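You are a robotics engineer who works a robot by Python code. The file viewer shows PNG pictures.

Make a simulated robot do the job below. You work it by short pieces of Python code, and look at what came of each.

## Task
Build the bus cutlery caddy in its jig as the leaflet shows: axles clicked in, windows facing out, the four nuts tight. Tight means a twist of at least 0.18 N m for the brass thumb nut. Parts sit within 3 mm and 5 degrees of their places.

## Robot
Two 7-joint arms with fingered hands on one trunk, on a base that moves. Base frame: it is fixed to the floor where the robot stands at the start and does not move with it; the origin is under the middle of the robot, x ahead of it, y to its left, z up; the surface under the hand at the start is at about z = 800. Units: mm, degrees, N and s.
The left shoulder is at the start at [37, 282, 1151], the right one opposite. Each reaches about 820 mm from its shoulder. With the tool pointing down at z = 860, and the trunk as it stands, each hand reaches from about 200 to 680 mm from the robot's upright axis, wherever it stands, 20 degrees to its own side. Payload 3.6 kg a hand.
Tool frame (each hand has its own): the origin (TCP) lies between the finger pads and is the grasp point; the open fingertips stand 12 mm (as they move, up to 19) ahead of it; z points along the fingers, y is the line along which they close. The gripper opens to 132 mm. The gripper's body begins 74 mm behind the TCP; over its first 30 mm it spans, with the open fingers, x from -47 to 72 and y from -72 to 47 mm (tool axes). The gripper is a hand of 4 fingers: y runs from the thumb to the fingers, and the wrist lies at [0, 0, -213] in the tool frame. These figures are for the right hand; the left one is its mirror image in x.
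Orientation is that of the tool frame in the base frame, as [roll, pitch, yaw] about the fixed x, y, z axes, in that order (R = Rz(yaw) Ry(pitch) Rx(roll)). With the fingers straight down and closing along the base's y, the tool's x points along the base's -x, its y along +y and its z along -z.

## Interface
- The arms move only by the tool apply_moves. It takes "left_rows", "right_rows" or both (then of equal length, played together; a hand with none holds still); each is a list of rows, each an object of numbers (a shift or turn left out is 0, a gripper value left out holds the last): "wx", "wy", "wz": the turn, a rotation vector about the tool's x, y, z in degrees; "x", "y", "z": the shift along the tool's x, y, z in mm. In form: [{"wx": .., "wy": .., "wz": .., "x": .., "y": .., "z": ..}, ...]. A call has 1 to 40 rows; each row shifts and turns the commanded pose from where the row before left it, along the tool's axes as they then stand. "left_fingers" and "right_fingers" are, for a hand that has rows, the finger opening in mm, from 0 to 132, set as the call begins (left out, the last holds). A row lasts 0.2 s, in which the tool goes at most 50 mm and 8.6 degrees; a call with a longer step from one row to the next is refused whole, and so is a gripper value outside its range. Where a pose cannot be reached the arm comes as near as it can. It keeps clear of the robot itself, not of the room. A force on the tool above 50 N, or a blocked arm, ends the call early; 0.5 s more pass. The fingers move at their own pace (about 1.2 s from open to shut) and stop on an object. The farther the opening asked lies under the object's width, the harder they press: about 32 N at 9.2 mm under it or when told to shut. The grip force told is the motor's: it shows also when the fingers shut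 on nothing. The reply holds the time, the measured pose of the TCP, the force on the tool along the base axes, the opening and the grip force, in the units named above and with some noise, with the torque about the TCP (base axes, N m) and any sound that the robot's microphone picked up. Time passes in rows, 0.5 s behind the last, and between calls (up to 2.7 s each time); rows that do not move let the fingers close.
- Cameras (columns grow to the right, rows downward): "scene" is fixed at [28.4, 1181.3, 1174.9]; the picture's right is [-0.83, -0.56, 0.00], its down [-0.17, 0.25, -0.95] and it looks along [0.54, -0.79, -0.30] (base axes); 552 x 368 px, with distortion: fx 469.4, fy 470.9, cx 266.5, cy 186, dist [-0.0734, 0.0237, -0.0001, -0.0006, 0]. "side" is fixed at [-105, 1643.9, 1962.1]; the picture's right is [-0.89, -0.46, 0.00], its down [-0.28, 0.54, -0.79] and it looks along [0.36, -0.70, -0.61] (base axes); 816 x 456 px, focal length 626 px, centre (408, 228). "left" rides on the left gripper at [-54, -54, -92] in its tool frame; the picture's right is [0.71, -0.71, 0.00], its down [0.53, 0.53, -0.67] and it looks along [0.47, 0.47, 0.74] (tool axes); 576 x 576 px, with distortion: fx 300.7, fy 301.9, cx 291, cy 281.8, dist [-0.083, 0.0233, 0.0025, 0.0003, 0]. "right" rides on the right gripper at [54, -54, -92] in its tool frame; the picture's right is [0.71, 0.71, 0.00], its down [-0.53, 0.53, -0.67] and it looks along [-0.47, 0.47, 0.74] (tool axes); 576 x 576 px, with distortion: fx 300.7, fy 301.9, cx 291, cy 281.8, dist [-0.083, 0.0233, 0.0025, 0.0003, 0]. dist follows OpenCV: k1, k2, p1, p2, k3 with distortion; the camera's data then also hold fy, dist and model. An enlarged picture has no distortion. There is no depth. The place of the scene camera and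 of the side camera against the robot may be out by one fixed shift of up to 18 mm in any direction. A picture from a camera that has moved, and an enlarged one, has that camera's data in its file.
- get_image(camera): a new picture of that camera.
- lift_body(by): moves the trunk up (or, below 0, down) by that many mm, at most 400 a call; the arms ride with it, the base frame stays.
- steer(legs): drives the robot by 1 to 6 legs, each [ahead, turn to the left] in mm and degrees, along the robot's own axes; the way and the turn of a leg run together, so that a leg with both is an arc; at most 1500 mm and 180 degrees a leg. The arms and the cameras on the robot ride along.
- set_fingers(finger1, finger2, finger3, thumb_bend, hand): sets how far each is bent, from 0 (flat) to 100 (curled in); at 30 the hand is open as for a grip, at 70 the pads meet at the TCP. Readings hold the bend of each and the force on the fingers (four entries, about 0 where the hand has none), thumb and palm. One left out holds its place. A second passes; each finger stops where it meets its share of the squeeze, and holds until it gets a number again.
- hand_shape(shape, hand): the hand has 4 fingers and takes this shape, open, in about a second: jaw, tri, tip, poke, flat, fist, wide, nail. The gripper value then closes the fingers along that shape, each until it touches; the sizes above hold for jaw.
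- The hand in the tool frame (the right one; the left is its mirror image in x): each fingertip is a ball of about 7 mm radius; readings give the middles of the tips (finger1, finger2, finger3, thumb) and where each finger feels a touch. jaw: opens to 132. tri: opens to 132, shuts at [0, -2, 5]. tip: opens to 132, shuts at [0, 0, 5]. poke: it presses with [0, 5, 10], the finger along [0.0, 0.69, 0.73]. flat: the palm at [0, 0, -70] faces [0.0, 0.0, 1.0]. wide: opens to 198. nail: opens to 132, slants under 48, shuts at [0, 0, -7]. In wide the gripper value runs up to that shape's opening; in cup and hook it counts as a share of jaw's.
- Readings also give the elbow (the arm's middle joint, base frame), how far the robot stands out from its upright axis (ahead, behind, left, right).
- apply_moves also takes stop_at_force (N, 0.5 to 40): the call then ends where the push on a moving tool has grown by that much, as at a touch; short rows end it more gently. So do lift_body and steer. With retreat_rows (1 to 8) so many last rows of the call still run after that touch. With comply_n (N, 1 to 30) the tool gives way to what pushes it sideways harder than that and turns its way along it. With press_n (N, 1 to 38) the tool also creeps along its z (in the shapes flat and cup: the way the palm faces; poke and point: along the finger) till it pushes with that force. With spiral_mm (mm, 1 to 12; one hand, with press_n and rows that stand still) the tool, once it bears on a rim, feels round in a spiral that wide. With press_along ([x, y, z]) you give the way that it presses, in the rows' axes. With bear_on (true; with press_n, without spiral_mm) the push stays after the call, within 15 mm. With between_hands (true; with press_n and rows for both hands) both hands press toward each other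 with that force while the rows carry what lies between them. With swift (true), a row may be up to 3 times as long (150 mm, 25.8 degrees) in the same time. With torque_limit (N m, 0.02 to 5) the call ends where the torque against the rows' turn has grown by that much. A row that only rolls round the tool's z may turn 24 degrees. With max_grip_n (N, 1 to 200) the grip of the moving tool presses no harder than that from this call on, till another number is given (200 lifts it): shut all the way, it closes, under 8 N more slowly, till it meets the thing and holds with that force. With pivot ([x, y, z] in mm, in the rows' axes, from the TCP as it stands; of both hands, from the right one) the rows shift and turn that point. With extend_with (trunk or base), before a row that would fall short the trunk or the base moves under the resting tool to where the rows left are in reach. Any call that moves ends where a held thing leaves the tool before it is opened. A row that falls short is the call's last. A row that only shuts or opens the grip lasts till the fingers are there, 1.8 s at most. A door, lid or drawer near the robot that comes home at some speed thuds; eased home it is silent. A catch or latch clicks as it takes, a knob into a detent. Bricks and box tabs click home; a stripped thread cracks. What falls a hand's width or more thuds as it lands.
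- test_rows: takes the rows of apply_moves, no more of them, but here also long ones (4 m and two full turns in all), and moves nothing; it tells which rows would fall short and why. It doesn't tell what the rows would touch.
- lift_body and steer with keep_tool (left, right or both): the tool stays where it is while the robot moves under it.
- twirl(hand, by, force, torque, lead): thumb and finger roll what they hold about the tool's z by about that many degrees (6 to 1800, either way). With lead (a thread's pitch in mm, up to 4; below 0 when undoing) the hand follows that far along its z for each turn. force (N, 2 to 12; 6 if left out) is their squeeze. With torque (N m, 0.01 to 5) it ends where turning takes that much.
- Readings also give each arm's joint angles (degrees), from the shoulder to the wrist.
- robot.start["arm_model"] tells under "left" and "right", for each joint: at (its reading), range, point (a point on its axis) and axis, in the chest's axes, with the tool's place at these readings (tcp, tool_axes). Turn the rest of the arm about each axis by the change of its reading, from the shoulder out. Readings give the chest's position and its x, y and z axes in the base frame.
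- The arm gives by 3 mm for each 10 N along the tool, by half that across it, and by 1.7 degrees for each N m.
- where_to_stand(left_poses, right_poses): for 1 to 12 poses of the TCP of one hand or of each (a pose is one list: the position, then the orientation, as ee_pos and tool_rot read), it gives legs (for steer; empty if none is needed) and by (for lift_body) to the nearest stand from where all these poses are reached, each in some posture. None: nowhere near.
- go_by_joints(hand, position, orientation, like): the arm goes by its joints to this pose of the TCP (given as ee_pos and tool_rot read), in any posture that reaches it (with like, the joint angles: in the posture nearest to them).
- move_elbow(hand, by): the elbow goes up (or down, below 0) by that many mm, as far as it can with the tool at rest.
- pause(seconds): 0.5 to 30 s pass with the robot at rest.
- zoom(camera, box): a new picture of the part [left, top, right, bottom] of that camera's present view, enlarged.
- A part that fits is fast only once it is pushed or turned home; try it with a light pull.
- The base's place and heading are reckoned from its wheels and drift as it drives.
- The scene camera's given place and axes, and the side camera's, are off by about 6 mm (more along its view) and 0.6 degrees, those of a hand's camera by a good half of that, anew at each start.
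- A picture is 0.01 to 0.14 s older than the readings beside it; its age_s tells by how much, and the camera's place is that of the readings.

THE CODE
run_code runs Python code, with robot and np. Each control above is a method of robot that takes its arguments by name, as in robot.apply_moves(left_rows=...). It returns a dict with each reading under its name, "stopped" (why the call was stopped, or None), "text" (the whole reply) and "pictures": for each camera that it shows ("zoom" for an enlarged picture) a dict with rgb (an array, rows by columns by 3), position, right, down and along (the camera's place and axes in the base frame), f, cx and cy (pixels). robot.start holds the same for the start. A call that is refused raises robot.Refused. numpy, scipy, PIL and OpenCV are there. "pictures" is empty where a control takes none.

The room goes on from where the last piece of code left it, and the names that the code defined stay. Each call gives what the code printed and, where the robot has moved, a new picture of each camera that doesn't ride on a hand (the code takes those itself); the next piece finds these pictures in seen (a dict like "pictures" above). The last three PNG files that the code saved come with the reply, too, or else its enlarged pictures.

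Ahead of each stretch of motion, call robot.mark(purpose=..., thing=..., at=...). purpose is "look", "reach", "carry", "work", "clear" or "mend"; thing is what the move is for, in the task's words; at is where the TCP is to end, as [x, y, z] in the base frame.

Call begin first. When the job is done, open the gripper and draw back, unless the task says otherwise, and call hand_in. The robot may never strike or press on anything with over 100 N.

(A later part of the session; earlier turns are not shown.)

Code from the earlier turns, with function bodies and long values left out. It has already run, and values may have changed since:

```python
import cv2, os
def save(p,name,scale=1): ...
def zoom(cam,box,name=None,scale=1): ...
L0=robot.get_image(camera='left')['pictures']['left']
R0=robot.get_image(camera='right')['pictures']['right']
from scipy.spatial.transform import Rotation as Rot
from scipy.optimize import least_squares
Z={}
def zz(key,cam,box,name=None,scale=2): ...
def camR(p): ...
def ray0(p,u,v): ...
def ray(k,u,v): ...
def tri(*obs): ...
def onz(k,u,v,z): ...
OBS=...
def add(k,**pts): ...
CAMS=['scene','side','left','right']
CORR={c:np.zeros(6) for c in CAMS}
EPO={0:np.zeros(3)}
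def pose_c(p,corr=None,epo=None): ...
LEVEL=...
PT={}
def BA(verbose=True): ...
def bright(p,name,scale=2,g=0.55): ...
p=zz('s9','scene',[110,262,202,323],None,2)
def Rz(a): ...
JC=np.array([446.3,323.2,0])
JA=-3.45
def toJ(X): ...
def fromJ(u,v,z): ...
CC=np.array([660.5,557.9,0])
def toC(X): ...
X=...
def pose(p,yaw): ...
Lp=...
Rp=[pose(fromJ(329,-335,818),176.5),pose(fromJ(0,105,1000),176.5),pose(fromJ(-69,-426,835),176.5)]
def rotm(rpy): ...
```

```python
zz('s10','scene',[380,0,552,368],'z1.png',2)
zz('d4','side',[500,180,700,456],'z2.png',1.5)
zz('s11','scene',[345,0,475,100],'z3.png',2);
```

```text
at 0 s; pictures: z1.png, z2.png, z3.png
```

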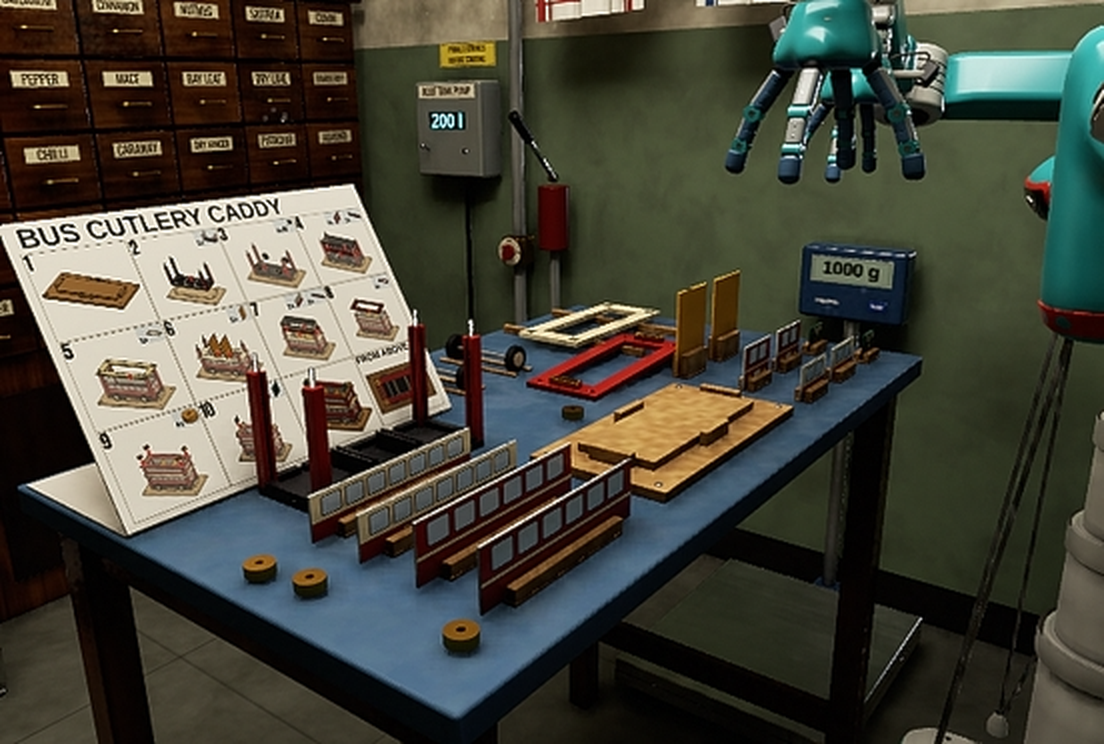

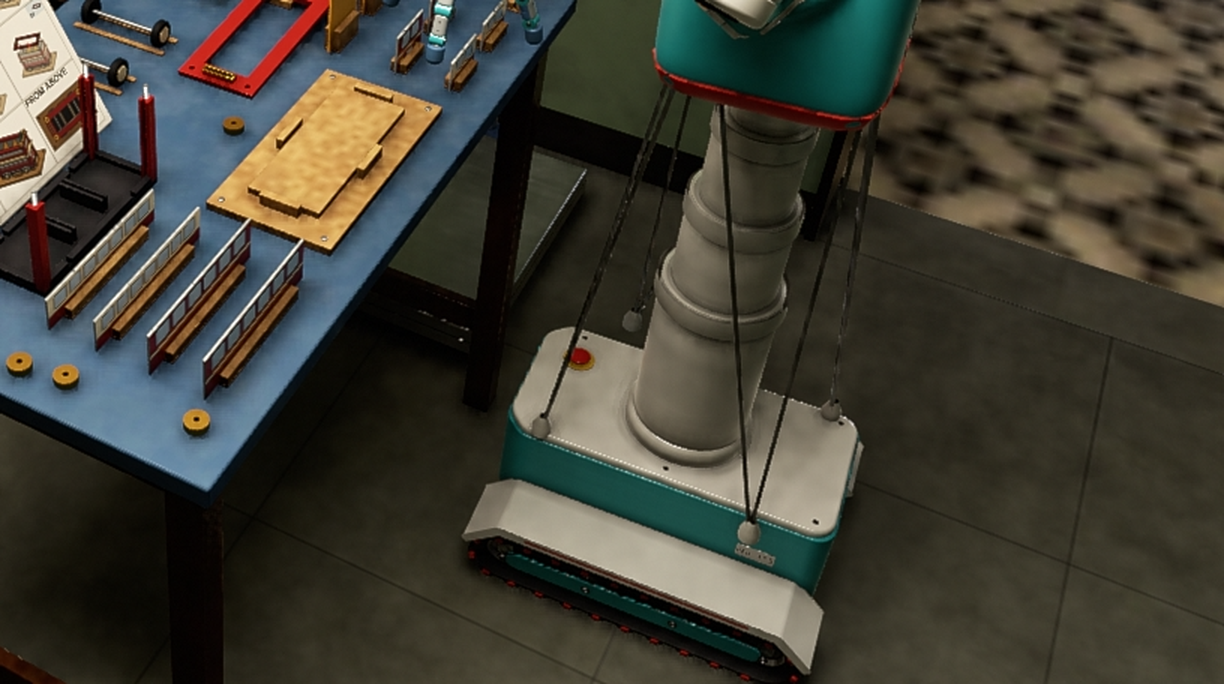

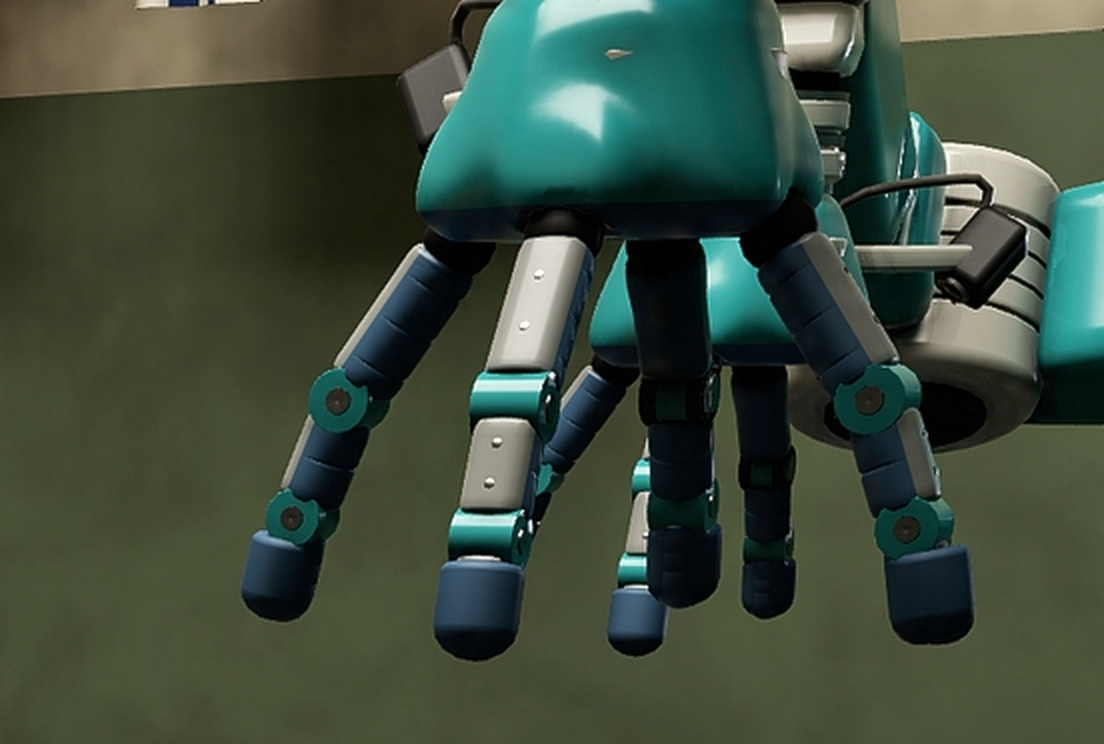

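```python
for n,o in dict(chestFL=[('s10',1047,325),('d4',662,78)],cableTop=[('s10',1057,340),('d4',668,90)],cableBot=[('s10',942,736),('d4',543,415)],ball=[('s10',997,722),('d4',632,320)]).items():
    X,e=tri(*o); print(n,X,e)
print('track FL',onz('d4',463,537,120),'RL',onz('d4',810,672,120))
print('leg FR',toJ(onz('d4',488,408,0)))
print('leg FL',toJ(onz('d4',205,505,770)))
# hand geometry (left), planes through the tool axis
Tl=np.array(robot.start['left_ee_pos']);Rl=rotm(robot.start['left_tool_rot'])
def onplane(k,u,v,p0,n):
    o,d=ray(k,u,v); return o+d*((p0-o)@n)/(d@n)
for nm,(u,v) in dict(base=(455,250),j1=(345,404),j2=(298,520),tipend=(277,621),tipL=(242,590),tipR=(320,595),base3=(780,235),j13=(880,398),j23=(914,526),tipend3=(932,645),t3L=(887,605),t3R=(973,600)).items():
    print(nm,Rl.T@(onplane('s11',u,v,Tl,Rl[:,1])-Tl))
AM=robot.start['arm_model']
def fk(side,q,allp=False):
    m=AM[side]; R=np.eye(3); t=np.zeros(3); pts=[];axs=[]
    for i in range(7):
        a=np.array(m['axis'][i]);a/=np.linalg.norm(a);p=np.array(m['point'][i])
        pts.append(R@p+t);axs.append(R@a)
        Ri=cv2.Rodrigues(a*np.radians(q[i]-m['at'][i]))[0]
        t=R@(p-Ri@p)+t; R=R@Ri
    P=R@np.array(m['tcp'])+t; Rt=R@np.array(m['tool_axes']).T
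    return (P,Rt,np.array(pts),np.array(axs)) if allp else (P,Rt)
for s in('left','right'):
    best=0
    for q4 in range(2,40,2):
        q=list(AM[s]['at']);q[3]=q4; P,R,pts,_=fk(s,q,True); d=np.linalg.norm(pts[5]-pts[1]); print(q4,d.round(),end='; ')
    print()
```

```text
chestFL [112.86 184.79 943.61] [2.94 2.94]
cableTop [103.19 184.67 929.96] [2.26 2.26]
cableBot [128.54 425.72 622.99] [0.19 0.19]
ball [ 126.48 -141.57  270.38] [1.09 1.09]
track FL [243.32 240.88 120.  ] RL [-240.76  238.17  120.  ]
leg FR [-101.27 -446.73    0.  ]
leg FL [-120.28  484.12  770.  ]
base [-35.74  -0.   -71.1 ]
j1 [-59.63   0.   -37.89]
j2 [-69.69  -0.   -11.65]
tipend [-73.71  -0.    11.78]
tipL [-82.88   0.     4.8 ]
tipR [-63.34  -0.     5.45]
base3 [ 35.03  -0.   -72.16]
j13 [ 58.62  -0.   -38.63]
j23 [ 68.06  -0.   -12.36]
tipend3 [74.15 -0.   12.32]
t3L [64.17 -0.    4.21]
t3R [81.43 -0.    2.7 ]
2 601.0; 4 602.0; 6 602.0; 8 603.0; 10 603.0; 12 603.0; 14 603.0; 16 602.0; 18 602.0; 20 601.0; 22 600.0; 24 599.0; 26 598.0; 28 596.0; 30 595.0; 32 593.0; 34 591.0; 36 589.0; 38 586.0; 
2 601.0; 4 602.0; 6 602.0; 8 603.0; 10 603.0; 12 603.0; 14 603.0; 16 602.0; 18 602.0; 20 601.0; 22 600.0; 24 599.0; 26 598.0; 28 596.0; 30 595.0; 32 593.0; 34 591.0; 36 589.0; 38 586.0;
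at 0 s; pictures: none, as the robot has not moved
```

```python
print('ballFL',onz('d4',541,426,270),'ballRR',onz('d4',831,408,270))
print('fender',onz('d4',463,537,110),onz('d4',487,483,165),onz('d4',468,560,60))
print('legFR corners',toJ(onz('d4',464,403,0)),toJ(onz('d4',488,412,0)),toJ(onz('d4',497,398,0)))
zz('l2','left',[300,0,576,200],'z1.png',1.5)
def ik(side,P,R,q0,w=0.0):
    lo,hi=np.array(AM[side]['range']).T
    def f(q):
        p,r=fk(side,q); return np.r_[p-P,Rot.from_matrix(r@R.T).as_rotvec()*200,(q-q0)*0.003]
    s=least_squares(f,np.clip(q0,lo+1.1,hi-1.1),bounds=(lo+1,hi-1)); return s.x,np.linalg.norm(s.fun[:6])
def down(yaw): return Rz(yaw)@np.diag([-1.,1,-1])
def chk(side,u,v,z,st,lift=0):
    u0,v0,h=st; Rc=Rz(h)@np.array(robot.start['chest axes']).T; pc=np.array([u0,v0,0])+Rz(h)@np.array([11,0,1148+lift])
    P=Rc.T@(np.array([u,v,z])-pc); out=[]
    q0=np.array([60,70,-20,90,-70,95,-40.]) if side=='left' else np.array([60,70,-20,90,70,-95,40.])
    q,e=ik(side,P,Rc.T@down(0),q0); _,_,pts,_=fk(side,q,True)
    return q,e,np.linalg.norm(pts[5]-pts[1]),P
st=(-293,90,12)
for side,nm,u,v,z in [('left','chassis',200,278,826),('left','chassis pl',0,31,848),('left','W1',-69,297,860),('left','W4',119,297,850),('left','Wfar',40,0,1010),('left','Wnear',-40,0,895),('left','N2',114,456,815),('left','N4',-79,431,815),('left','nut',-40,-105,975),('left','nut',40,105,975),
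 ('right','A1',352,-100,830),('right','A2',352,0,830),('right','Apl',0,63,845),('right','Apl',0,-63,845),('right','deck',288,-335,823),('right','E1',5,-228,860),('right','U1',-69,-228,848),('right','U2',-69,-327,848),('right','G2',-69,-426,840),('right','end',0,-105,1010),('right','end',0,105,1010),('right','div',0,-31,1080),('right','nut',-40,-105,975),('right','nut',40,-105,975)]:
    q,e,d,P=chk(side,u,v,z,st); print(side,nm,'err %.1f d %.0f'%(e,d),q.round(),P.round())
```

```text
ballFL [183.51 124.39 270.  ] ballRR [-175.64  -95.93  270.  ]
fender [245.14 233.24 110.  ] [236.97 169.35 165.  ] [233.65 230.44  60.  ]
legFR corners [ -62.43 -436.74    0.  ] [-104.69 -438.57    0.  ] [-105.61 -474.94    0.  ]
left chassis err 0.0 d 526 [  69.   22.  -63.   70. -111.   89.  -45.] [ 520.   81. -307.]
left chassis pl err 0.0 d 467 [  72.   -4.  -73.   90. -114.   97.    2.] [ 272. -119. -292.]
left W1 err 0.0 d 263 [  48.   41.  -60.  140. -115.  107.   -5.] [ 259.  156. -281.]
left W4 err 0.0 d 440 [  62.   34.  -60.   97. -111.   95.  -32.] [ 444.  117. -285.]
left Wfar err 0.0 d 506 [ 97.  -5. -60.  77. -94. 101.  -2.] [ 300. -157. -129.]
left Wnear err 0.0 d 458 [  80.   -9.  -71.   92. -108.   99.   11.] [ 225. -141. -247.]
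left N2 err 0.0 d 447 [  51.   51.  -55.   96. -111.   89.  -53.] [ 473.  273. -319.]
left N4 err 0.0 d 270 [  28.   67.  -48.  138. -118.   91.  -32.] [ 279.  289. -325.]
left nut err 0.0 d 541 [109. -22. -66.  63. -88.  90.   4.] [ 201. -243. -167.]
left nut err 0.0 d 434 [ 84.  11. -61.  99. -97. 104.  -0.] [ 323.  -55. -164.]
right A1 err 0.0 d 557 [ 61.  39. -48.  56.  67. -89. -55.] [ 589. -320. -301.]
right A2 err 0.0 d 578 [ 68.  25. -50.  44.  63. -88. -51.] [ 610. -222. -300.]
right Apl err 0.0 d 319 [  56.   30.  -67.  127.   64. -103.   22.] [ 279.  -87. -295.]
right Apl err 1.5 d 247 [  29.   45.  -45.  143.   58. -114.    4.] [ 253. -211. -296.]
right deck err 0.0 d 519 [ 38.  67. -37.  72.  75. -85. -71.] [ 478. -536. -311.]
right E1 err 11.4 d 247 [  -8.   64.    0.  143.   69. -105.  -32.] [ 223. -373. -282.]
right U1 err 51.4 d 247 [-25.  81.   0. 143.  76. -81. -34.] [ 151. -358. -296.]
right U2 err 13.7 d 247 [-40. 146. -32. 143.  -8.  -8.  54.] [ 130. -454. -296.]
right G2 err 0.0 d 295 [ 25. 130. -91. 133.  86. -22. -67.] [ 110. -551. -305.]
right end err 24.9 d 247 [  55.   61.  -27.  143.  108. -114.   14.] [ 239. -252. -131.]
right end err 0.0 d 338 [  78.   24.  -52.  123.   91. -112.   33.] [ 283.  -46. -130.]
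right div err 0.0 d 266 [  78.   50.  -35.  139.  115. -113.   31.] [ 252. -179.  -61.]
right nut err 55.2 d 247 [  52.   56.  -34.  143.  105. -114.   17.] [ 201. -243. -167.]
right nut err 2.3 d 247 [  46.   60.  -27.  143.   93. -114.    6.] [ 279. -260. -165.]
at 0 s; pictures: z1.png
```

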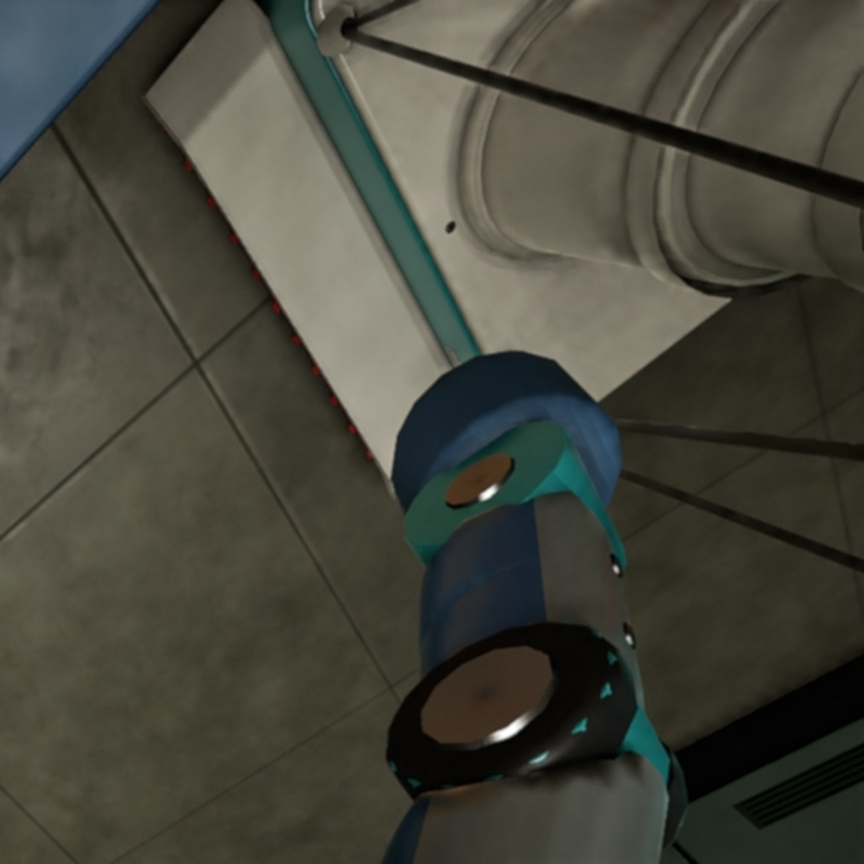

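```python
Z['R0']=dict(R0,cam='right',scale=1.6); Z['L0']=dict(L0,cam='left',scale=1.6)
print('ballFL',*tri(('l2',336,31),('d4',541,426)))
print('ballFR',*tri(('R0',566,52),('d4',632,320),('s10',997,722)))
print('fenderFL',*tri(('l2',146,96),('d4',463,537)))
print('fenderFR',onz('R0',565,125,110))
tasks0=[('left','chassis',200,216,826),('left','chassis up',120,150,960),('left','chassis pl',0,-31,848),('right','A1',352,-100,830),('right','A2t',352,-44,826),('right','Apl',0,20,842),('right','Apl',0,-41,845)]
tasks1=[('left','W1',-69,297,860),('left','W1up',-69,297,960),('left','W4',119,297,850),('left','Wfar',40,0,1025),('left','Wfar',40,0,895),('left','N2',114,456,815),('left','N4',-79,431,815),('left','N4up',-79,350,990),('left','nut',-40,-105,975),('left','nut',40,105,975),('left','nut',-40,105,975),
 ('right','deck',288,-335,823),('right','E1',5,-228,860),('right','E1up',5,-228,960),('right','U1',-69,-228,848),('right','U1up',-69,-228,900),('right','U2',-69,-327,848),('right','G2',-69,-426,840),('right','end',0,-105,1010),('right','end',0,105,1010),('right','div',0,-31,1080),('right','nut',40,-105,975),('right','roof',-41,0,985),('right','sign',0,-105,1010)]
for st,lift in (((-293,30,12),170),((-285,15,8),190),((-300,10,12),190)):
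    print(st,lift)
    print('; '.join('%s %.0f/%.0f'%(nm,*chk(side,u,v,z,st,0)[2:0:-1]) for side,nm,u,v,z in tasks0))
    print('; '.join('%s %.0f/%.0f'%(nm,*chk(side,u,v,z,st,lift)[2:0:-1]) for side,nm,u,v,z in tasks1))
```

```text
ballFL [185.46 115.57 259.94] [0.37 0.37]
ballFR [142.02  70.69 431.19] [71.41 49.22 32.75]
fenderFL [246.62 220.91  94.76] [1.46 1.46]
fenderFR [246.9  214.48 110.  ]
(-293, 30, 12) 170
chassis 526/0; chassis up 452/0; chassis pl 469/0; A1 567/0; A2t 584/0; Apl 332/0; Apl 288/0
W1 348/0; W1up 285/0; W4 500/0; Wfar 473/0; Wfar 515/0; N2 535/0; N4 394/0; N4up 264/0; nut 514/0; nut 426/0; nut 365/0; deck 568/0; E1 320/0; E1up 250/0; U1 290/0; U1up 247/0; U2 304/0; G2 352/0; end 253/0; end 401/0; div 279/0; nut 299/0; roof 306/0; sign 253/0
(-285, 15, 8) 190
chassis 498/0; chassis up 421/0; chassis pl 440/0; A1 582/0; A2t 600/0; Apl 355/0; Apl 309/0
W1 345/0; W1up 274/0; W4 488/0; Wfar 448/0; Wfar 497/0; N2 530/0; N4 399/0; N4up 254/0; nut 494/0; nut 405/0; nut 346/0; deck 584/0; E1 343/0; E1up 272/0; U1 314/0; U1up 268/0; U2 320/0; G2 361/0; end 280/0; end 430/0; div 305/0; nut 325/0; roof 336/0; sign 280/0
(-300, 10, 12) 190
chassis 530/0; chassis up 452/0; chassis pl 459/0; A1 579/0; A2t 596/0; Apl 352/0; Apl 306/0
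W1 367/0; W1up 301/0; W4 517/0; Wfar 470/0; Wfar 517/0; N2 557/0; N4 419/0; N4up 283/0; nut 508/0; nut 430/0; nut 368/0; deck 581/0; E1 341/0; E1up 269/0; U1 312/0; U1up 266/0; U2 319/0; G2 360/0; end 277/0; end 427/0; div 301/0; nut 322/0; roof 333/0; sign 277/0
at 0 s; pictures: none, as the robot has not moved
```

```python
p=zz('s12','scene',[440,130,552,368],None,2); bright(p,'z1.png',2,0.7)
p=zz('d5','side',[530,200,680,370],None,1.5); bright(p,'z2.png',1.5,0.7)
p=zz('r3','right',[300,0,576,150],None,1.5); bright(p,'z3.png',1.5,0.7)
```

```text
at 0 s; pictures: z1.png, z2.png, z3.png
```

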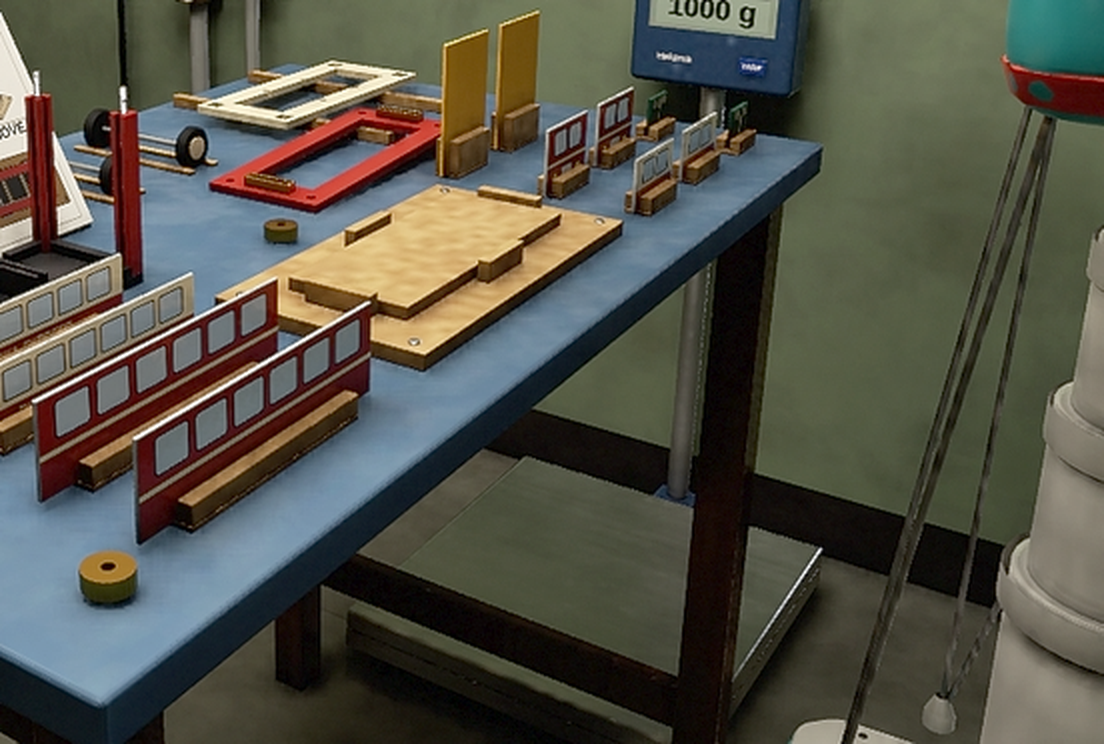

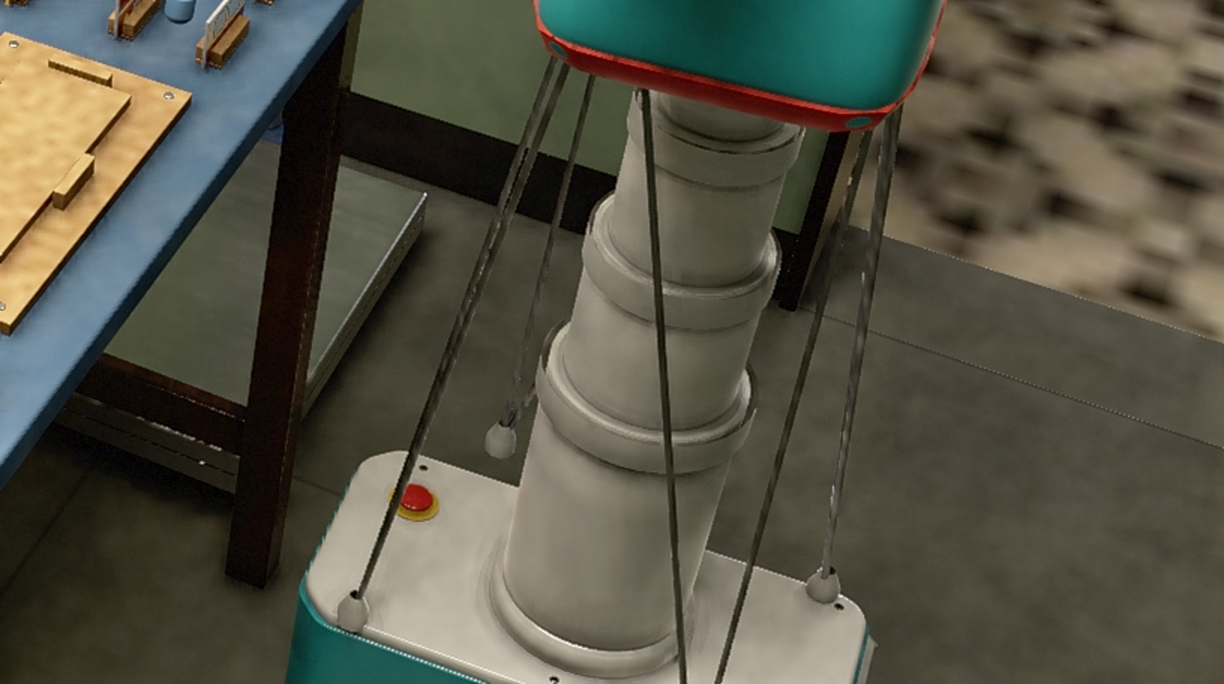

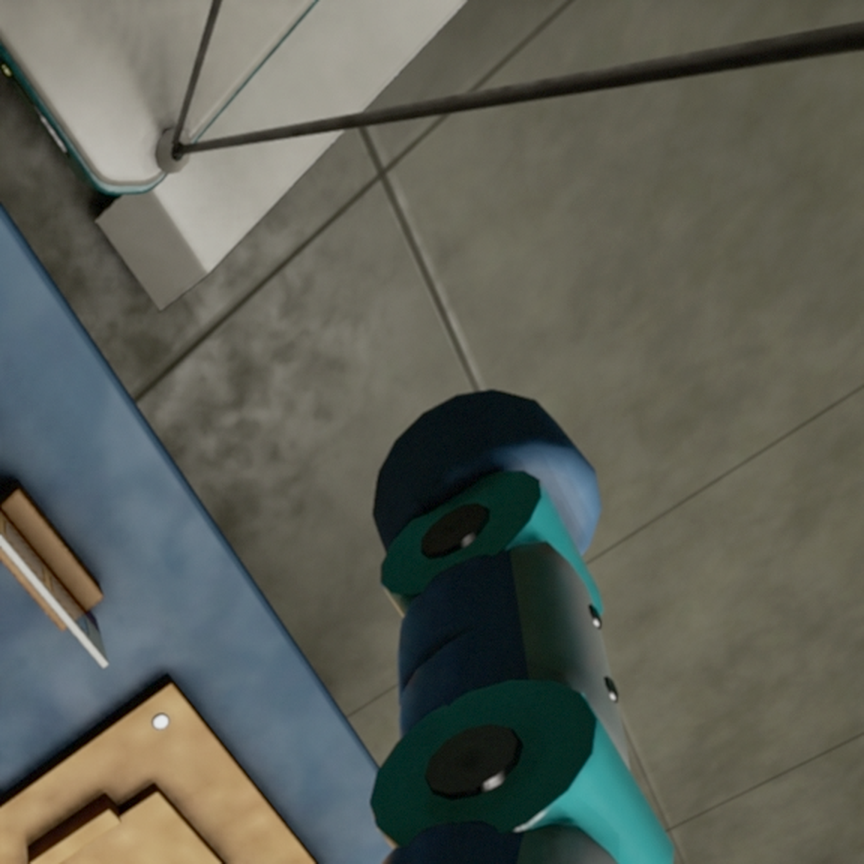

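```python
def plane(k,a,b):
    o,d1=ray(k,*a);_,d2=ray(k,*b);n=np.cross(d1,d2);n/=np.linalg.norm(n);return n,n@o
def line_at(pl,z):
    A=np.array([p[0][:2] for p in pl]);b=np.array([p[1]-p[0][2]*z for p in pl]);return np.linalg.lstsq(A,b,rcond=None)[0]
c1=[plane('s12',(1048,120),(850,744)),plane('r3',(176,150),(860,38))]
c2=[plane('s12',(1029,110),(848,744)),plane('r3',(176,150),(216,0))]
c3=[plane('s12',(1050,130),(944,695)),plane('d5',(591,77),(508,425))]
for c in(c1,c2,c3): print([line_at(c,z).round() for z in (260,700,780,930)])
# sizes of parts
def zb(k,u,v,top):  # z of the point on the vertical through top
    o,d=ray(k,u,v); t=((top[:2]-o[:2])@d[:2])/(d[:2]@d[:2]); return (o+d*t)[2]
print('W1 bottom',zb('s3',586,598,PT['W1b']),zb('c',711,545,PT['W1b']),'W2',zb('s3',389,515,PT['W2b']),'W3',zb('s9',890,239,PT['W3b']),'W4',zb('s9',604,116,PT['W4b']))
print('D1',zb('s5',104,587,PT['D1b']),'E1',zb('s5',398,641,PT['E1b']),'G1',zb('s5',689,471,PT['G1b']),'rack top',zb('s5',705,460,PT['G1b']))
print('jig base bottom',zb('s2',549,656,PT['B3']),'plat',zb('s2',503,524,PT['P3']))
for nm,a,b in [('cleat-u near',(693,366),(719,370)),('cleat+v',(496,487),(412,465)),('cleat+v2',(374,446),(237,422)),('cleat-v',(785,139),(853,203)),('cleat-u far',(752,296),(805,318)),('cleat+u',(427,273),(339,288)),('cleat+u in',(443,277),(361,292))]:
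    X,e=tri(('b',*a),('s2',*b)); print(nm,toJ(X),e)
for nm,(u,v) in dict(a=(633,512),b=(473,618),c=(454,598),d=(612,492),e=(903,672),f=(995,772),g=(1019,755),h=(927,654),i=(603,841),j=(698,924),k=(581,855)).items(): print(nm,toJ(onz('r1',u,v,829.5)))
print('nut dia',np.linalg.norm(onz('s9',182,247,815.5)-onz('s9',384,216,815.5)),np.linalg.norm(onz('c',652,598,815.5)-onz('c',725,598,815.5)),'hole',np.linalg.norm(onz('s9',257,233,815.5)-onz('s9',309,227,815.5)))
top=onz('s9',590,366,815.5); print('nut side',zb('s9',592,437,top),zb('s9',594,453,top))
```

```text
[array([183., 111.]), array([127., 140.]), array([116., 145.]), array([ 97., 155.])]
[array([182., 109.]), array([141., -12.]), array([134., -33.]), array([120., -75.])]
[array([ 129., -213.]), array([ 116., -139.]), array([ 114., -125.]), array([ 109., -100.])]
W1 bottom 806.7246760834377 805.6203771987123 W2 806.7540090993966 W3 806.22161424962 W4 805.9951734402416
D1 806.0036413205326 E1 806.7020013532747 G1 806.6667279167209 rack top 810.6702883326057
jig base bottom 803.7776508649833 plat 815.2053386828741
cleat-u near [-56.37  23.81 829.89] [0.37 0.37]
cleat+v [-24.44 119.78 828.04] [0.23 0.23]
cleat+v2 [ 24.47 122.92 828.93] [0.34 0.34]
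cleat-v [ -24.18 -122.34  829.4 ] [0.03 0.03]
cleat-u far [-56.57 -25.37 829.49] [0.01 0.01]
cleat+u [ 57.44  24.17 829.05] [0.21 0.21]
cleat+u in [ 51.07  23.05 828.87] [0.21 0.21]
a [ -24.7  -114.29  829.5 ]
b [  25.15 -114.51  829.5 ]
c [  24.66 -122.82  829.5 ]
d [ -24.33 -122.51  829.5 ]
e [-48.02 -24.25 829.5 ]
f [-48.74  25.84 829.5 ]
g [-56.79  24.28 829.5 ]
h [-55.83 -25.6  829.5 ]
i [ 49.13 -24.75 829.5 ]
j [ 49.15  24.35 829.5 ]
k [ 57.4  -24.23 829.5 ]
nut dia 25.888937997895134 26.076180252478697 hole 6.675137303871586
nut side 805.4668238566115 803.1615645701879
at 0 s; pictures: none, as the robot has not moved
```

```python
print('scale corner',toJ(onz('d5',427,193,130)),toJ(onz('d5',305,410,60)),'wall',toJ(onz('d5',555,228,0)),'door',toJ(onz('d5',795,311,0)))
print('leg',toJ(onz('d5',226,575,0)),toJ(onz('d5',262,588,0)),toJ(onz('d5',279,562,0)))
def drive(st,legs,n=30):
    u,v,h=st; out=[]
    for d,t in legs:
        for i in range(n):
            hm=np.radians(h+t/n/2); u+=d/n*np.cos(hm); v+=d/n*np.sin(hm); h+=t/n; out.append((u,v,h))
    return np.array(out)
s0=(*toJ([-4,1.3,0])[:2],-0.2-JA)
def f(x): return drive(s0,[[-110,75],[x[0],0],[x[1],-66.25]])[-1][:2]-np.array([-349,9.5])
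x=least_squares(f,[300,120]).x; legs=[[-110,75],[round(x[0]),0],[round(x[1]),-66.25]]; print(legs)
tr=drive(s0,legs+[[60,0]])
legpts=np.array([[-108,-434],[-108,-478],[-62,-434],[-108,434],[-108,478]])
mn=1e9;mc=1e9
for u,v,h in tr:
    q=(legpts-[u,v])@Rz(h)[:2,:2]; d=np.linalg.norm(np.maximum(np.abs(q)-[250,232],0),axis=1).min(); mn=min(mn,d)
    c=np.array([[116,145],[138,-33],[114,-125],[-20,-190]])@Rz(h)[:2,:2].T+[u,v]; mc=min(mc,-125-c[:,0].max())
print('leg clearance',mn,'cable clearance',mc,tr[-1],'min v',tr[:,1].min())
```

```text
scale corner [ -64.99 -969.2   130.  ] [ -58.26 -640.53   60.  ] wall [ -180.99 -1143.58    -0.  ] door [ -465.38 -1138.07    -0.  ]
leg [ -62.3  -434.52   -0.  ] [-101.08 -436.85    0.  ] [-102.35 -478.64   -0.  ]
[[-110, 75], [343, 0], [133, -66.25]]
leg clearance 26.948329966590542 cable clearance 23.53994824515553 [-290.39   22.17   12.  ] min v -415.2056993984006
at 0 s; pictures: none, as the robot has not moved
```

```python
robot.mark(purpose='reach',thing='chassis',at=[float(x) for x in fromJ(200,216,830)])
r=robot.steer(legs=legs); print(r['text']); LAST=r
```

```text
time: 9.1
left_ee_pos: [326.8, 814.8, 1108.9]
left_tool_rot: [180.0, -0.1, -171.6]
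left_contact_force: [0.9, 0.3, 0.3]
left_moment: [0.01, 0.02, 0.01]
left_grip_width: 132.3
left_grasp_force: 0.0
left_shape: jaw
left_bend: [30.0, 30.0, 30.0, 30.0]
left_finger forces: [0.0, 0.1, 0.0, 0.0, 0.0, 0.0]
left_fingertips: [[-73.2, -0.2, 5.2], [0.3, 73.6, 5.1], [72.3, -0.6, 5.5], [-0.5, -72.6, 5.3]]
left_joint angles: [32.6, 124.1, -13.3, 126.8, -52.5, 86.6, -57.7]
left_elbow: [51.9, 910.0, 1323.2]
right_ee_pos: [452.6, 466.7, 1075.1]
right_tool_rot: [-179.9, -0.3, -171.6]
right_contact_force: [-0.6, -0.3, 0.1]
right_moment: [0.0, -0.03, -0.02]
right_grip_width: 132.2
right_grasp_force: 0.1
right_shape: jaw
right_bend: [30.0, 30.0, 30.0, 30.0]
right_finger forces: [0.0, 0.0, 0.0, 0.0, 0.1, 0.1]
right_fingertips: [[71.9, 0.3, 4.9], [-0.5, 72.9, 4.9], [-71.5, -0.2, 4.6], [-0.3, -73.2, 4.4]]
right_joint angles: [91.3, 11.1, -47.8, 91.7, 88.6, -115.2, 7.1]
right_elbow: [491.6, 206.9, 1164.9]
trunk travel left (down, up): [-425.0, 251.0]
robot x, y, heading: [112.1, 373.3, 8.2]
stands out: [432.0, 255.0, 622.0, 349.0]
chest position: [118.1, 372.3, 1148.2]
chest axes: [[0.9891, 0.1446, -0.0295], [-0.1446, 0.9895, -0.0001], [0.0292, 0.0044, 0.9996]]
at 9 s; pictures: scene, side
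```

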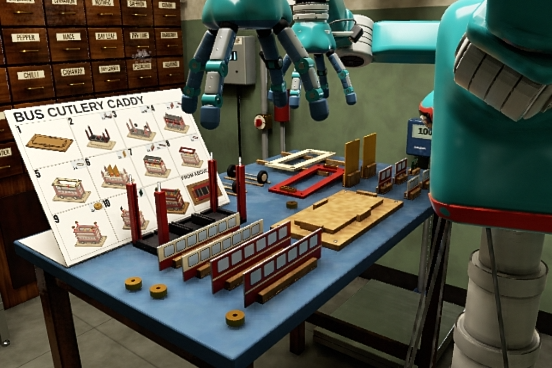

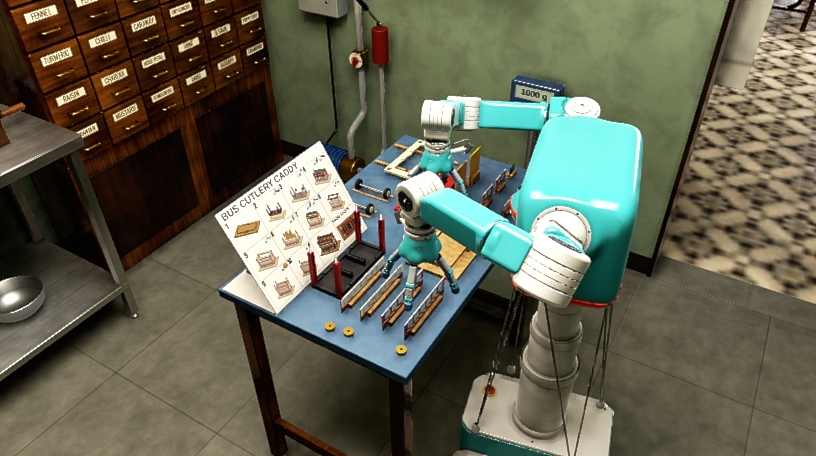

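```python
print(toJ([112.1,373.3,0]))
CUR=1; EPO[1]=np.zeros(3)
def zz(key,cam,box,name=None,scale=2,g=None):
    p=zoom(cam,box); p=dict(p); p['cam']=cam; p['scale']=scale; p['ep']=CUR; Z[key]=p
    if name: bright(p,name,scale,g or 1.0)
    return p
def gi(key,cam,name=None,scale=2,g=None):
    p=dict(robot.get_image(camera=cam)['pictures'][cam]); p['cam']=cam; p['scale']=scale; p['ep']=CUR; Z[key]=p
    if name: bright(p,name,scale,g or 1.0)
    return p
def proj(k,X,corr=None):
    p=Z[k] if isinstance(k,str) else k; o,R=pose_c(p); q=(np.atleast_2d(X)-o)@R; x=q[:,0]/q[:,2]; y=q[:,1]/q[:,2]
    if 'dist' in p:
        k1,k2,p1,p2,k3=p['dist']; r2=x*x+y*y; rad=1+k1*r2+k2*r2*r2+k3*r2**3
        x,y=x*rad+2*p1*x*y+p2*(r2+2*x*x),y*rad+p1*(r2+2*y*y)+2*p2*x*y
    uv=np.c_[x*p['f']+p['cx'],y*p.get('fy',p['f'])+p['cy']]; s=p.get('scale',1)
    uv=(uv+0.5)*s-0.5; uv[q[:,2]<5]=np.nan
    return uv if np.ndim(X)>1 else uv[0]
gi('R1','right','z1.png'); gi('L1','left','z2.png')
for k in('R1','L1'):
    print(k,{n:proj(k,X).round().astype(int).tolist() for n,X in PT.items() if np.all(np.abs(proj(k,X)-576)<576)})
```

```text
[-336.61   29.9     0.  ]
R1 {'J3': [676, 151], 'J4': [470, 296], 'N1': [218, 150], 'N2': [662, 640], 'N4': [872, 527], 'S1': [192, 582], 'S2': [284, 511], 'S4': [454, 762], 'S3': [548, 727], 'RH3': [40, 18], 'N3': [710, 612], 'B3': [711, 156], 'P3': [616, 127], 'W2a': [638, 346], 'W2b': [780, 582], 'W3a': [538, 398], 'W1b': [868, 543], 'W1a': [752, 277], 'W3b': [695, 605], 'W4b': [626, 634], 'W4a': [458, 448], 'B4': [467, 325], 'P4': [468, 239]}
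L1 {'N4': [594, 33]}
at 9 s; pictures: z1.png, z2.png
```

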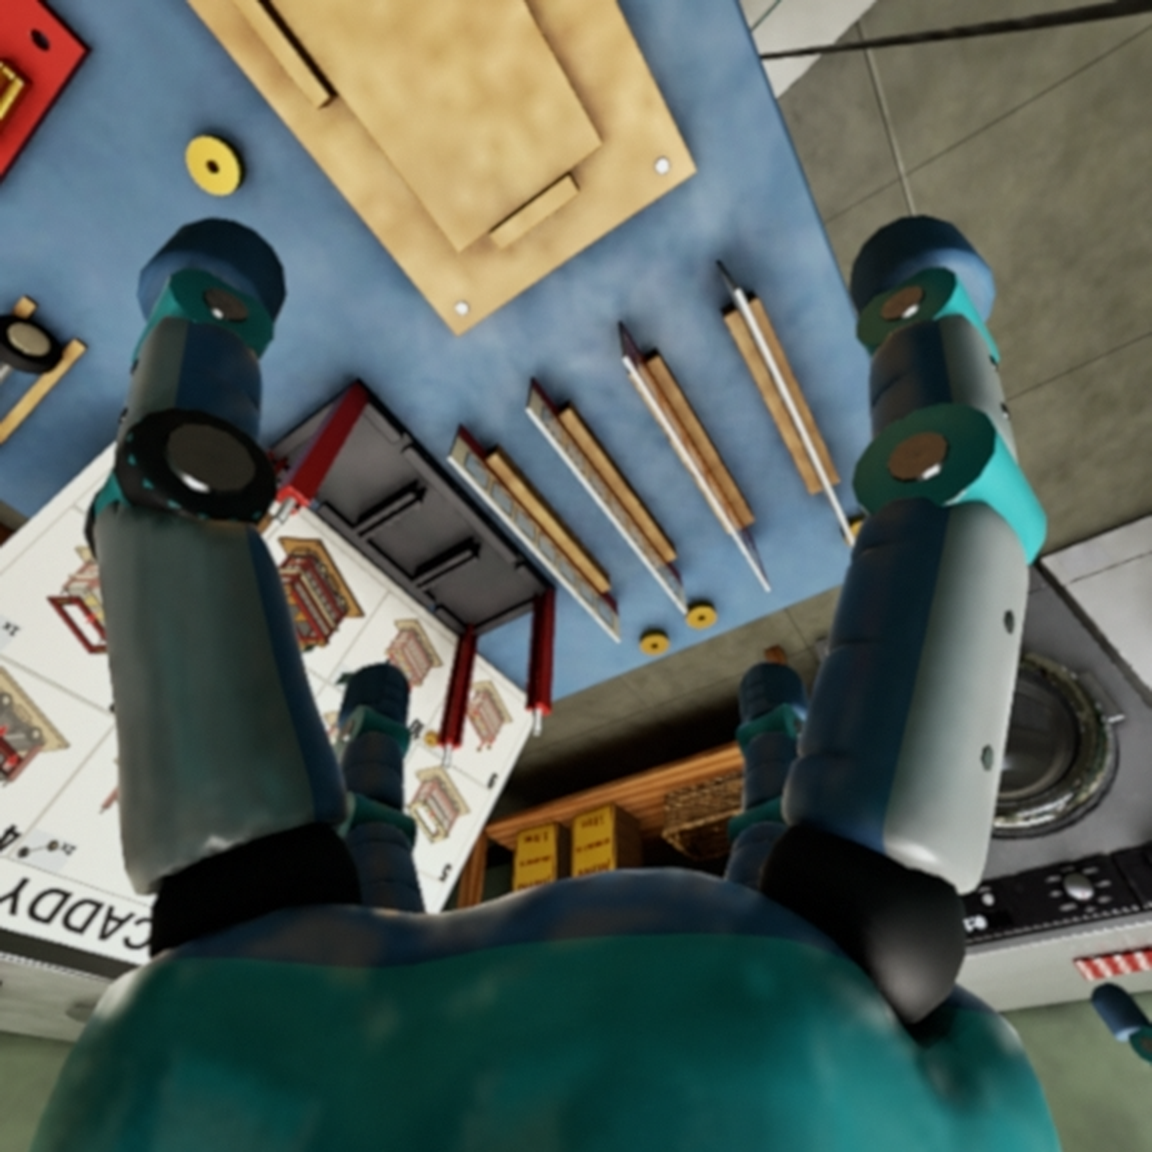

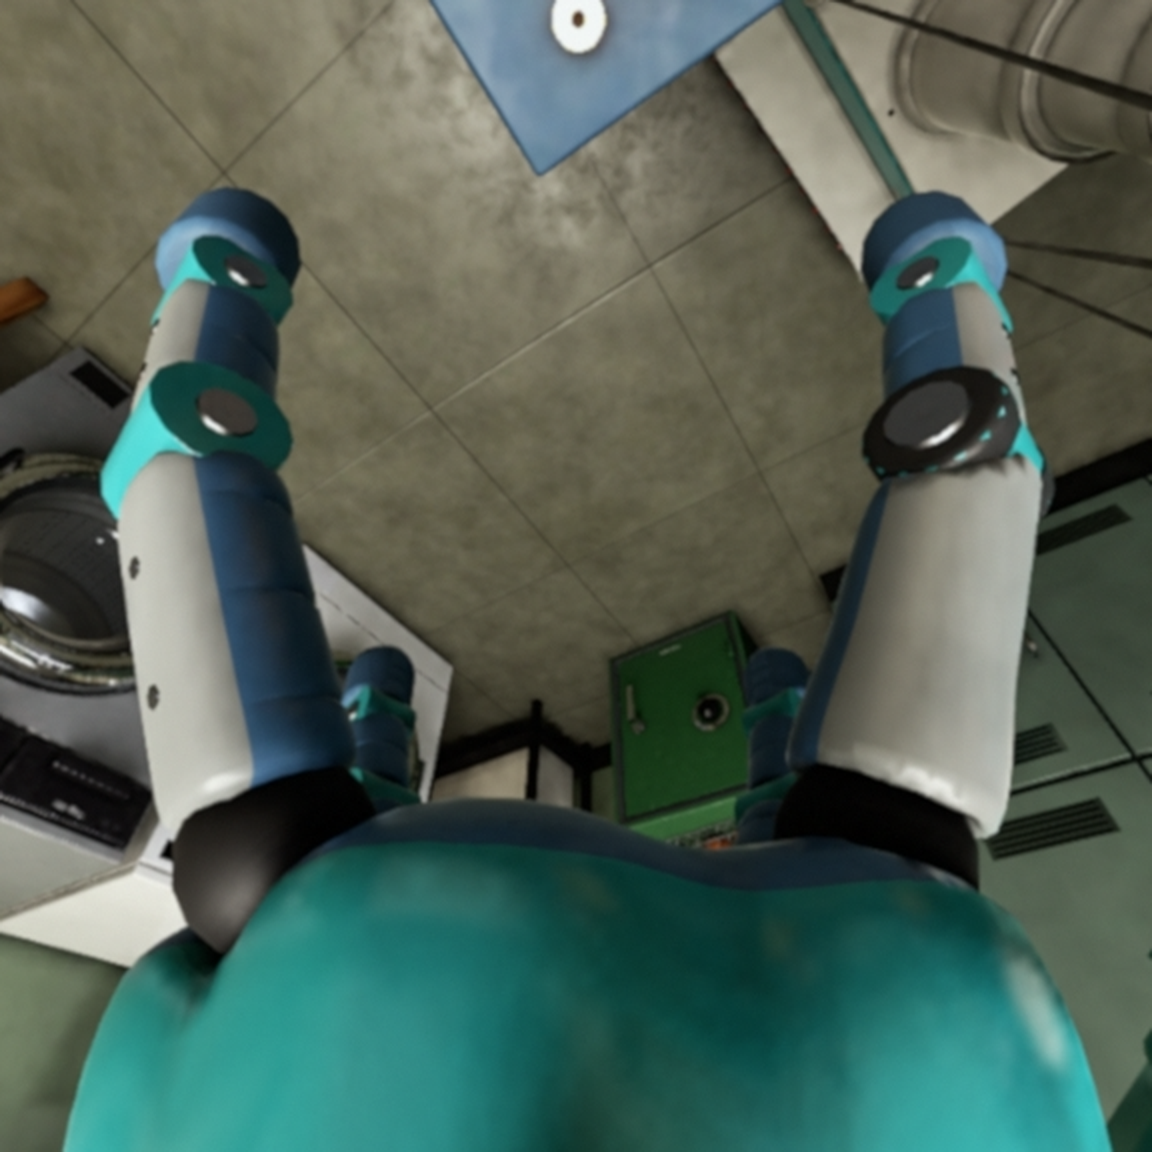

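```python
add('R1',J3=(662,165),J4=(461,308),N1=(212,167),N2=(654,644),N3=(701,617),RH3=(39,40),B3=(696,171),B4=(458,335),P3=(602,143),P4=(459,251),W2a=(626,360),W2b=(769,589),W3a=(529,408),W1a=(739,290),W4a=(451,458),W4b=(618,640))
add('L1',N4=(578,19))
from scipy.sparse import lil_matrix
GAUGE=0; EXTRA=[]; IMG={}   # IMG: per-shot pose error (reading noise)
def pose_c(p,corr=None,epo=None,img=None):
    corr=corr or CORR; epo=epo or EPO; img=IMG if img is None else img
    o=np.array(p['position'],float)
    if '_R' not in p: p['_R']=camR(p)
    R=p['_R']; c=corr[p['cam']]
    if p['cam'] in('left','right') and p.get('shot') in img: c=c+img[p['shot']]
    o=o+R@c[3:]; R=R@cv2.Rodrigues(c[:3].copy())[0]
    if p['cam'] in('left','right'):
        e=epo[p.get('ep',0)]
        if np.any(e):
            Re=cv2.Rodrigues(np.array([0,0,e[2]]))[0]; c0=np.array([420,320,0.])
            o=Re@(o-c0)+c0+np.array([e[0],e[1],0]); R=Re@R
    return o,R
pose_of=pose_c
def BA(verbose=True,sig_img=(0.0012,0.35)):
    names=[n for n in OBS if len({o[0] for o in OBS[n]})>=2 or any(n in g for g in LEVEL)]
    for n in names:
        if n not in PT: PT[n]=tri(*OBS[n])[0]
    idx={n:i for i,n in enumerate(names)}
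    obs=[(idx[n],k,ray0(Z[k],u,v),Z[k]['f']*Z[k].get('scale',1)) for n in names for k,u,v in OBS[n]]
    keys=sorted({o[1] for o in obs}); ki=np.array([keys.index(o[1]) for o in obs]); pi=np.array([o[0] for o in obs]); dd=np.array([o[2][:2] for o in obs]); ff=np.array([o[3] for o in obs])
    for k in keys:
        if Z[k]['cam'] in('left','right') and 'shot' not in Z[k]: Z[k]['shot']=(Z[k]['cam'],Z[k].get('ep',0))+tuple(np.round(np.array(Z[k]['position'])/1.0))
    shots=sorted({Z[k]['shot'] for k in keys if 'shot' in Z[k]}); eps=[e for e in EPO if e!=GAUGE]
    S6=np.array([1e-3]*3+[1]*3); S3=np.array([1,1,1e-3]); n1=24+3*len(eps); n2=n1+6*len(shots)
    def unpack(x):
        epo={GAUGE:np.zeros(3)}; epo.update({e:x[24+3*i:27+3*i]*S3 for i,e in enumerate(eps)})
        return {c:x[6*i:6*i+6]*S6 for i,c in enumerate(CAMS)},epo,{s:x[n1+6*i:n1+6*i+6]*S6 for i,s in enumerate(shots)},x[n2:].reshape(-1,3)
    def res(x):
        corr,epo,img,P=unpack(x); ps=[pose_c(Z[k],corr,epo,img) for k in keys]
        O=np.array([p[0] for p in ps])[ki];R=np.array([p[1] for p in ps])[ki]
        q=np.einsum('ni,nij->nj',P[pi]-O,R); r=[((q[:,:2]/q[:,2:]-dd)*ff[:,None]/1.2).ravel()]
        for c in CAMS:
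            s=(0.01,25) if c in('scene','side') else (0.005,3.5)
            r+=[corr[c][:3]/s[0],corr[c][3:]/s[1]]
        for e in eps: r.append(epo[e]/[50,50,0.1])
        for s in shots: r+=[img[s][:3]/sig_img[0],img[s][3:]/sig_img[1]]
        for g in LEVEL:
            z=np.array([P[idx[n],2] for n in g if n in idx]); r.append((z-z.mean())/0.2)
        for fx in EXTRA: r.append(np.atleast_1d(fx(lambda n:P[idx[n]],corr)))
        return np.concatenate(r)
    x0=np.concatenate([CORR[c]/S6 for c in CAMS]+[EPO[e]/S3 for e in eps]+[IMG.get(s,np.zeros(6))/S6 for s in shots]+[PT[n] for n in names])
    s=least_squares(res,x0,loss='soft_l1',f_scale=2.5,max_nfev=25)
    corr,epo,img,P=unpack(s.x); CORR.update(corr); EPO.update(epo); IMG.update(img)
    for n in names: PT[n]=P[idx[n]].copy()
    r=res(s.x)[:2*len(obs)].reshape(-1,2)*1.2
    sd=np.sqrt(np.diag(np.linalg.pinv(s.jac.T@s.jac)))
    print('rms px %.2f'%np.sqrt((r**2).mean()))
    for (i,k,d,f),e in zip(obs,r):
        if np.linalg.norm(e)>3: print('  ',names[i],k,e)
    if verbose:
        for i,c in enumerate(CAMS): print(c,np.degrees(CORR[c][:3]),CORR[c][3:],'sd',sd[6*i:6*i+3]*0.0573,sd[6*i+3:6*i+6])
        for e in eps: print('epoch',e,EPO[e][:2],np.degrees(EPO[e][2]))
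        print('J1 sd',sd[n2+3*idx['J1']:n2+3*idx['J1']+3])
    setJ()
def setJ():
    global JC,JA
    c=np.mean([PT[g+str(i)] for g in 'JB' for i in range(1,5)],0); JC=np.array([c[0],c[1],0])
    d=sum(PT[g+a]-PT[g+b] for g in 'JB' for a,b in('32','41')); JA=np.degrees(np.arctan2(-d[0],d[1]))
    print('jig',JC,round(JA,2),'base top z',PT['B1'][2].round(2))
BA()
def truebase(r):
    x,y,h=r['robot x, y, heading']; e=EPO[CUR]; c0=np.array([420,320,0.])
    return toJ(Rz(np.degrees(e[2]))@(np.array([x,y,0])-c0)+c0+[e[0],e[1],0])[:2],h+np.degrees(e[2])-JA
print(truebase(LAST))
```

```text
rms px 0.58
scene [ 0.25 -0.74  0.88] [-11.55   5.76   1.28] sd [0.06 0.19 0.08] [5.26 4.08 9.15]
side [ 0.07 -0.13  0.43] [-14.78  -0.     3.4 ] sd [0.1  0.17 0.13] [ 6.66  4.99 15.73]
left [ 0.21  0.13 -0.23] [-0.36  0.16 -2.35] sd [0.22 0.21 0.21] [2.82 2.69 2.74]
right [0.05 0.01 0.26] [ 1.59 -1.76  0.64] sd [0.12 0.18 0.18] [2.97 2.93 2.65]
epoch 1 [-8.36 -2.08] -0.013318563614362051
J1 sd [3.3  2.73 4.42]
jig [446.98 323.06   0.  ] -3.58 base top z 813.37
(array([-345.57,   26.67]), np.float64(11.770743218448228))
at 9 s; pictures: none, as the robot has not moved
```

```python
r=robot.steer(legs=[[55,0]]); LAST=r
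def brief(r,side=None):
    out=['t %.1f stopped %s'%(r['time'],r['stopped'])]
    for s in ([side] if side else ['left','right']):
        P=np.array(r[s+'_ee_pos']);R=rotm(r[s+'_tool_rot']); 
        out.append('%s J%s az %.2f tilt %s F%s M%s w %.1f g %.1f q%s'%(s,toJ(P),azof(s,R),tiltof(R),Rz(-JA)@np.array(r[s+'_contact_force']),Rz(-JA)@np.array(r[s+'_moment']),r[s+'_grip_width'],r[s+'_grasp_force'],np.round(r[s+'_joint angles']).astype(int)))
    std=('time:','left_','right_','trunk travel','robot x','stands out','chest ')
    out+=[l for l in r['text'].split('\n') if l.strip() and not l.startswith(std)]
    print('\n'.join(out))
def tiltof(R):
    z=Rz(-JA)@R[:,2]; return np.degrees(np.array([-z[0],-z[1]]))   # lean of the wrist toward +u, +v
def azof(s,R):
    c=Rz(-JA)@R@np.array([1 if s=='right' else -1,-1,0.]); a=np.degrees(np.arctan2(c[1],c[0]))
    return (a-45)%360+45 if s=='right' else (a+225)%360-225
brief(r); print(r['robot x, y, heading'],truebase(r))
CUR=2; EPO[2]=EPO[1].copy()
zz('r4','right',[30,0,420,390],'z1.png')
gi('L2','left','z2.png')
for k in('r4','L2'):
    print(k,{n:proj(k,X).round().astype(int).tolist() for n,X in PT.items() if np.all(np.abs(proj(k,X)-576)<576)})
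```

```text
t 10.7 stopped None
left J[ -96.39  492.98 1106.9 ] az -32.92 tilt [0.1  0.02] F[-0.81  0.15 -0.6 ] M[-0.    0.02 -0.02] w 132.3 g 0.0 q[ 32 124 -13 127 -53  86 -58]
right J[  51.12  153.53 1076.3 ] az 236.98 tilt [0.27 0.16] F[1.15 0.77 0.  ] M[0.01 0.04 0.01] w 132.2 g 0.0 q[  91   11  -48   92   89 -115    7]
[167.7, 376.6, 8.8] (array([-290.28,   33.43]), np.float64(12.37074321844823))
r4 {'J3': [1014, 140], 'J4': [692, 385], 'N1': [306, 126], 'N2': [939, 909], 'S1': [280, 801], 'S2': [432, 687], 'S4': [655, 1078], 'S3': [796, 1023], 'N3': [1010, 868], 'B3': [1067, 148], 'P3': [928, 97], 'W2a': [947, 454], 'W2b': [1125, 817], 'W3a': [792, 540], 'W1a': [1129, 338], 'W3b': [996, 854], 'W4b': [895, 897], 'W4a': [672, 617], 'B4': [685, 431], 'P4': [695, 288]}
L2 {'N4': [650, 119], 'W1b': [712, 59]}
at 11 s; pictures: scene, side, z1.png, z2.png
```

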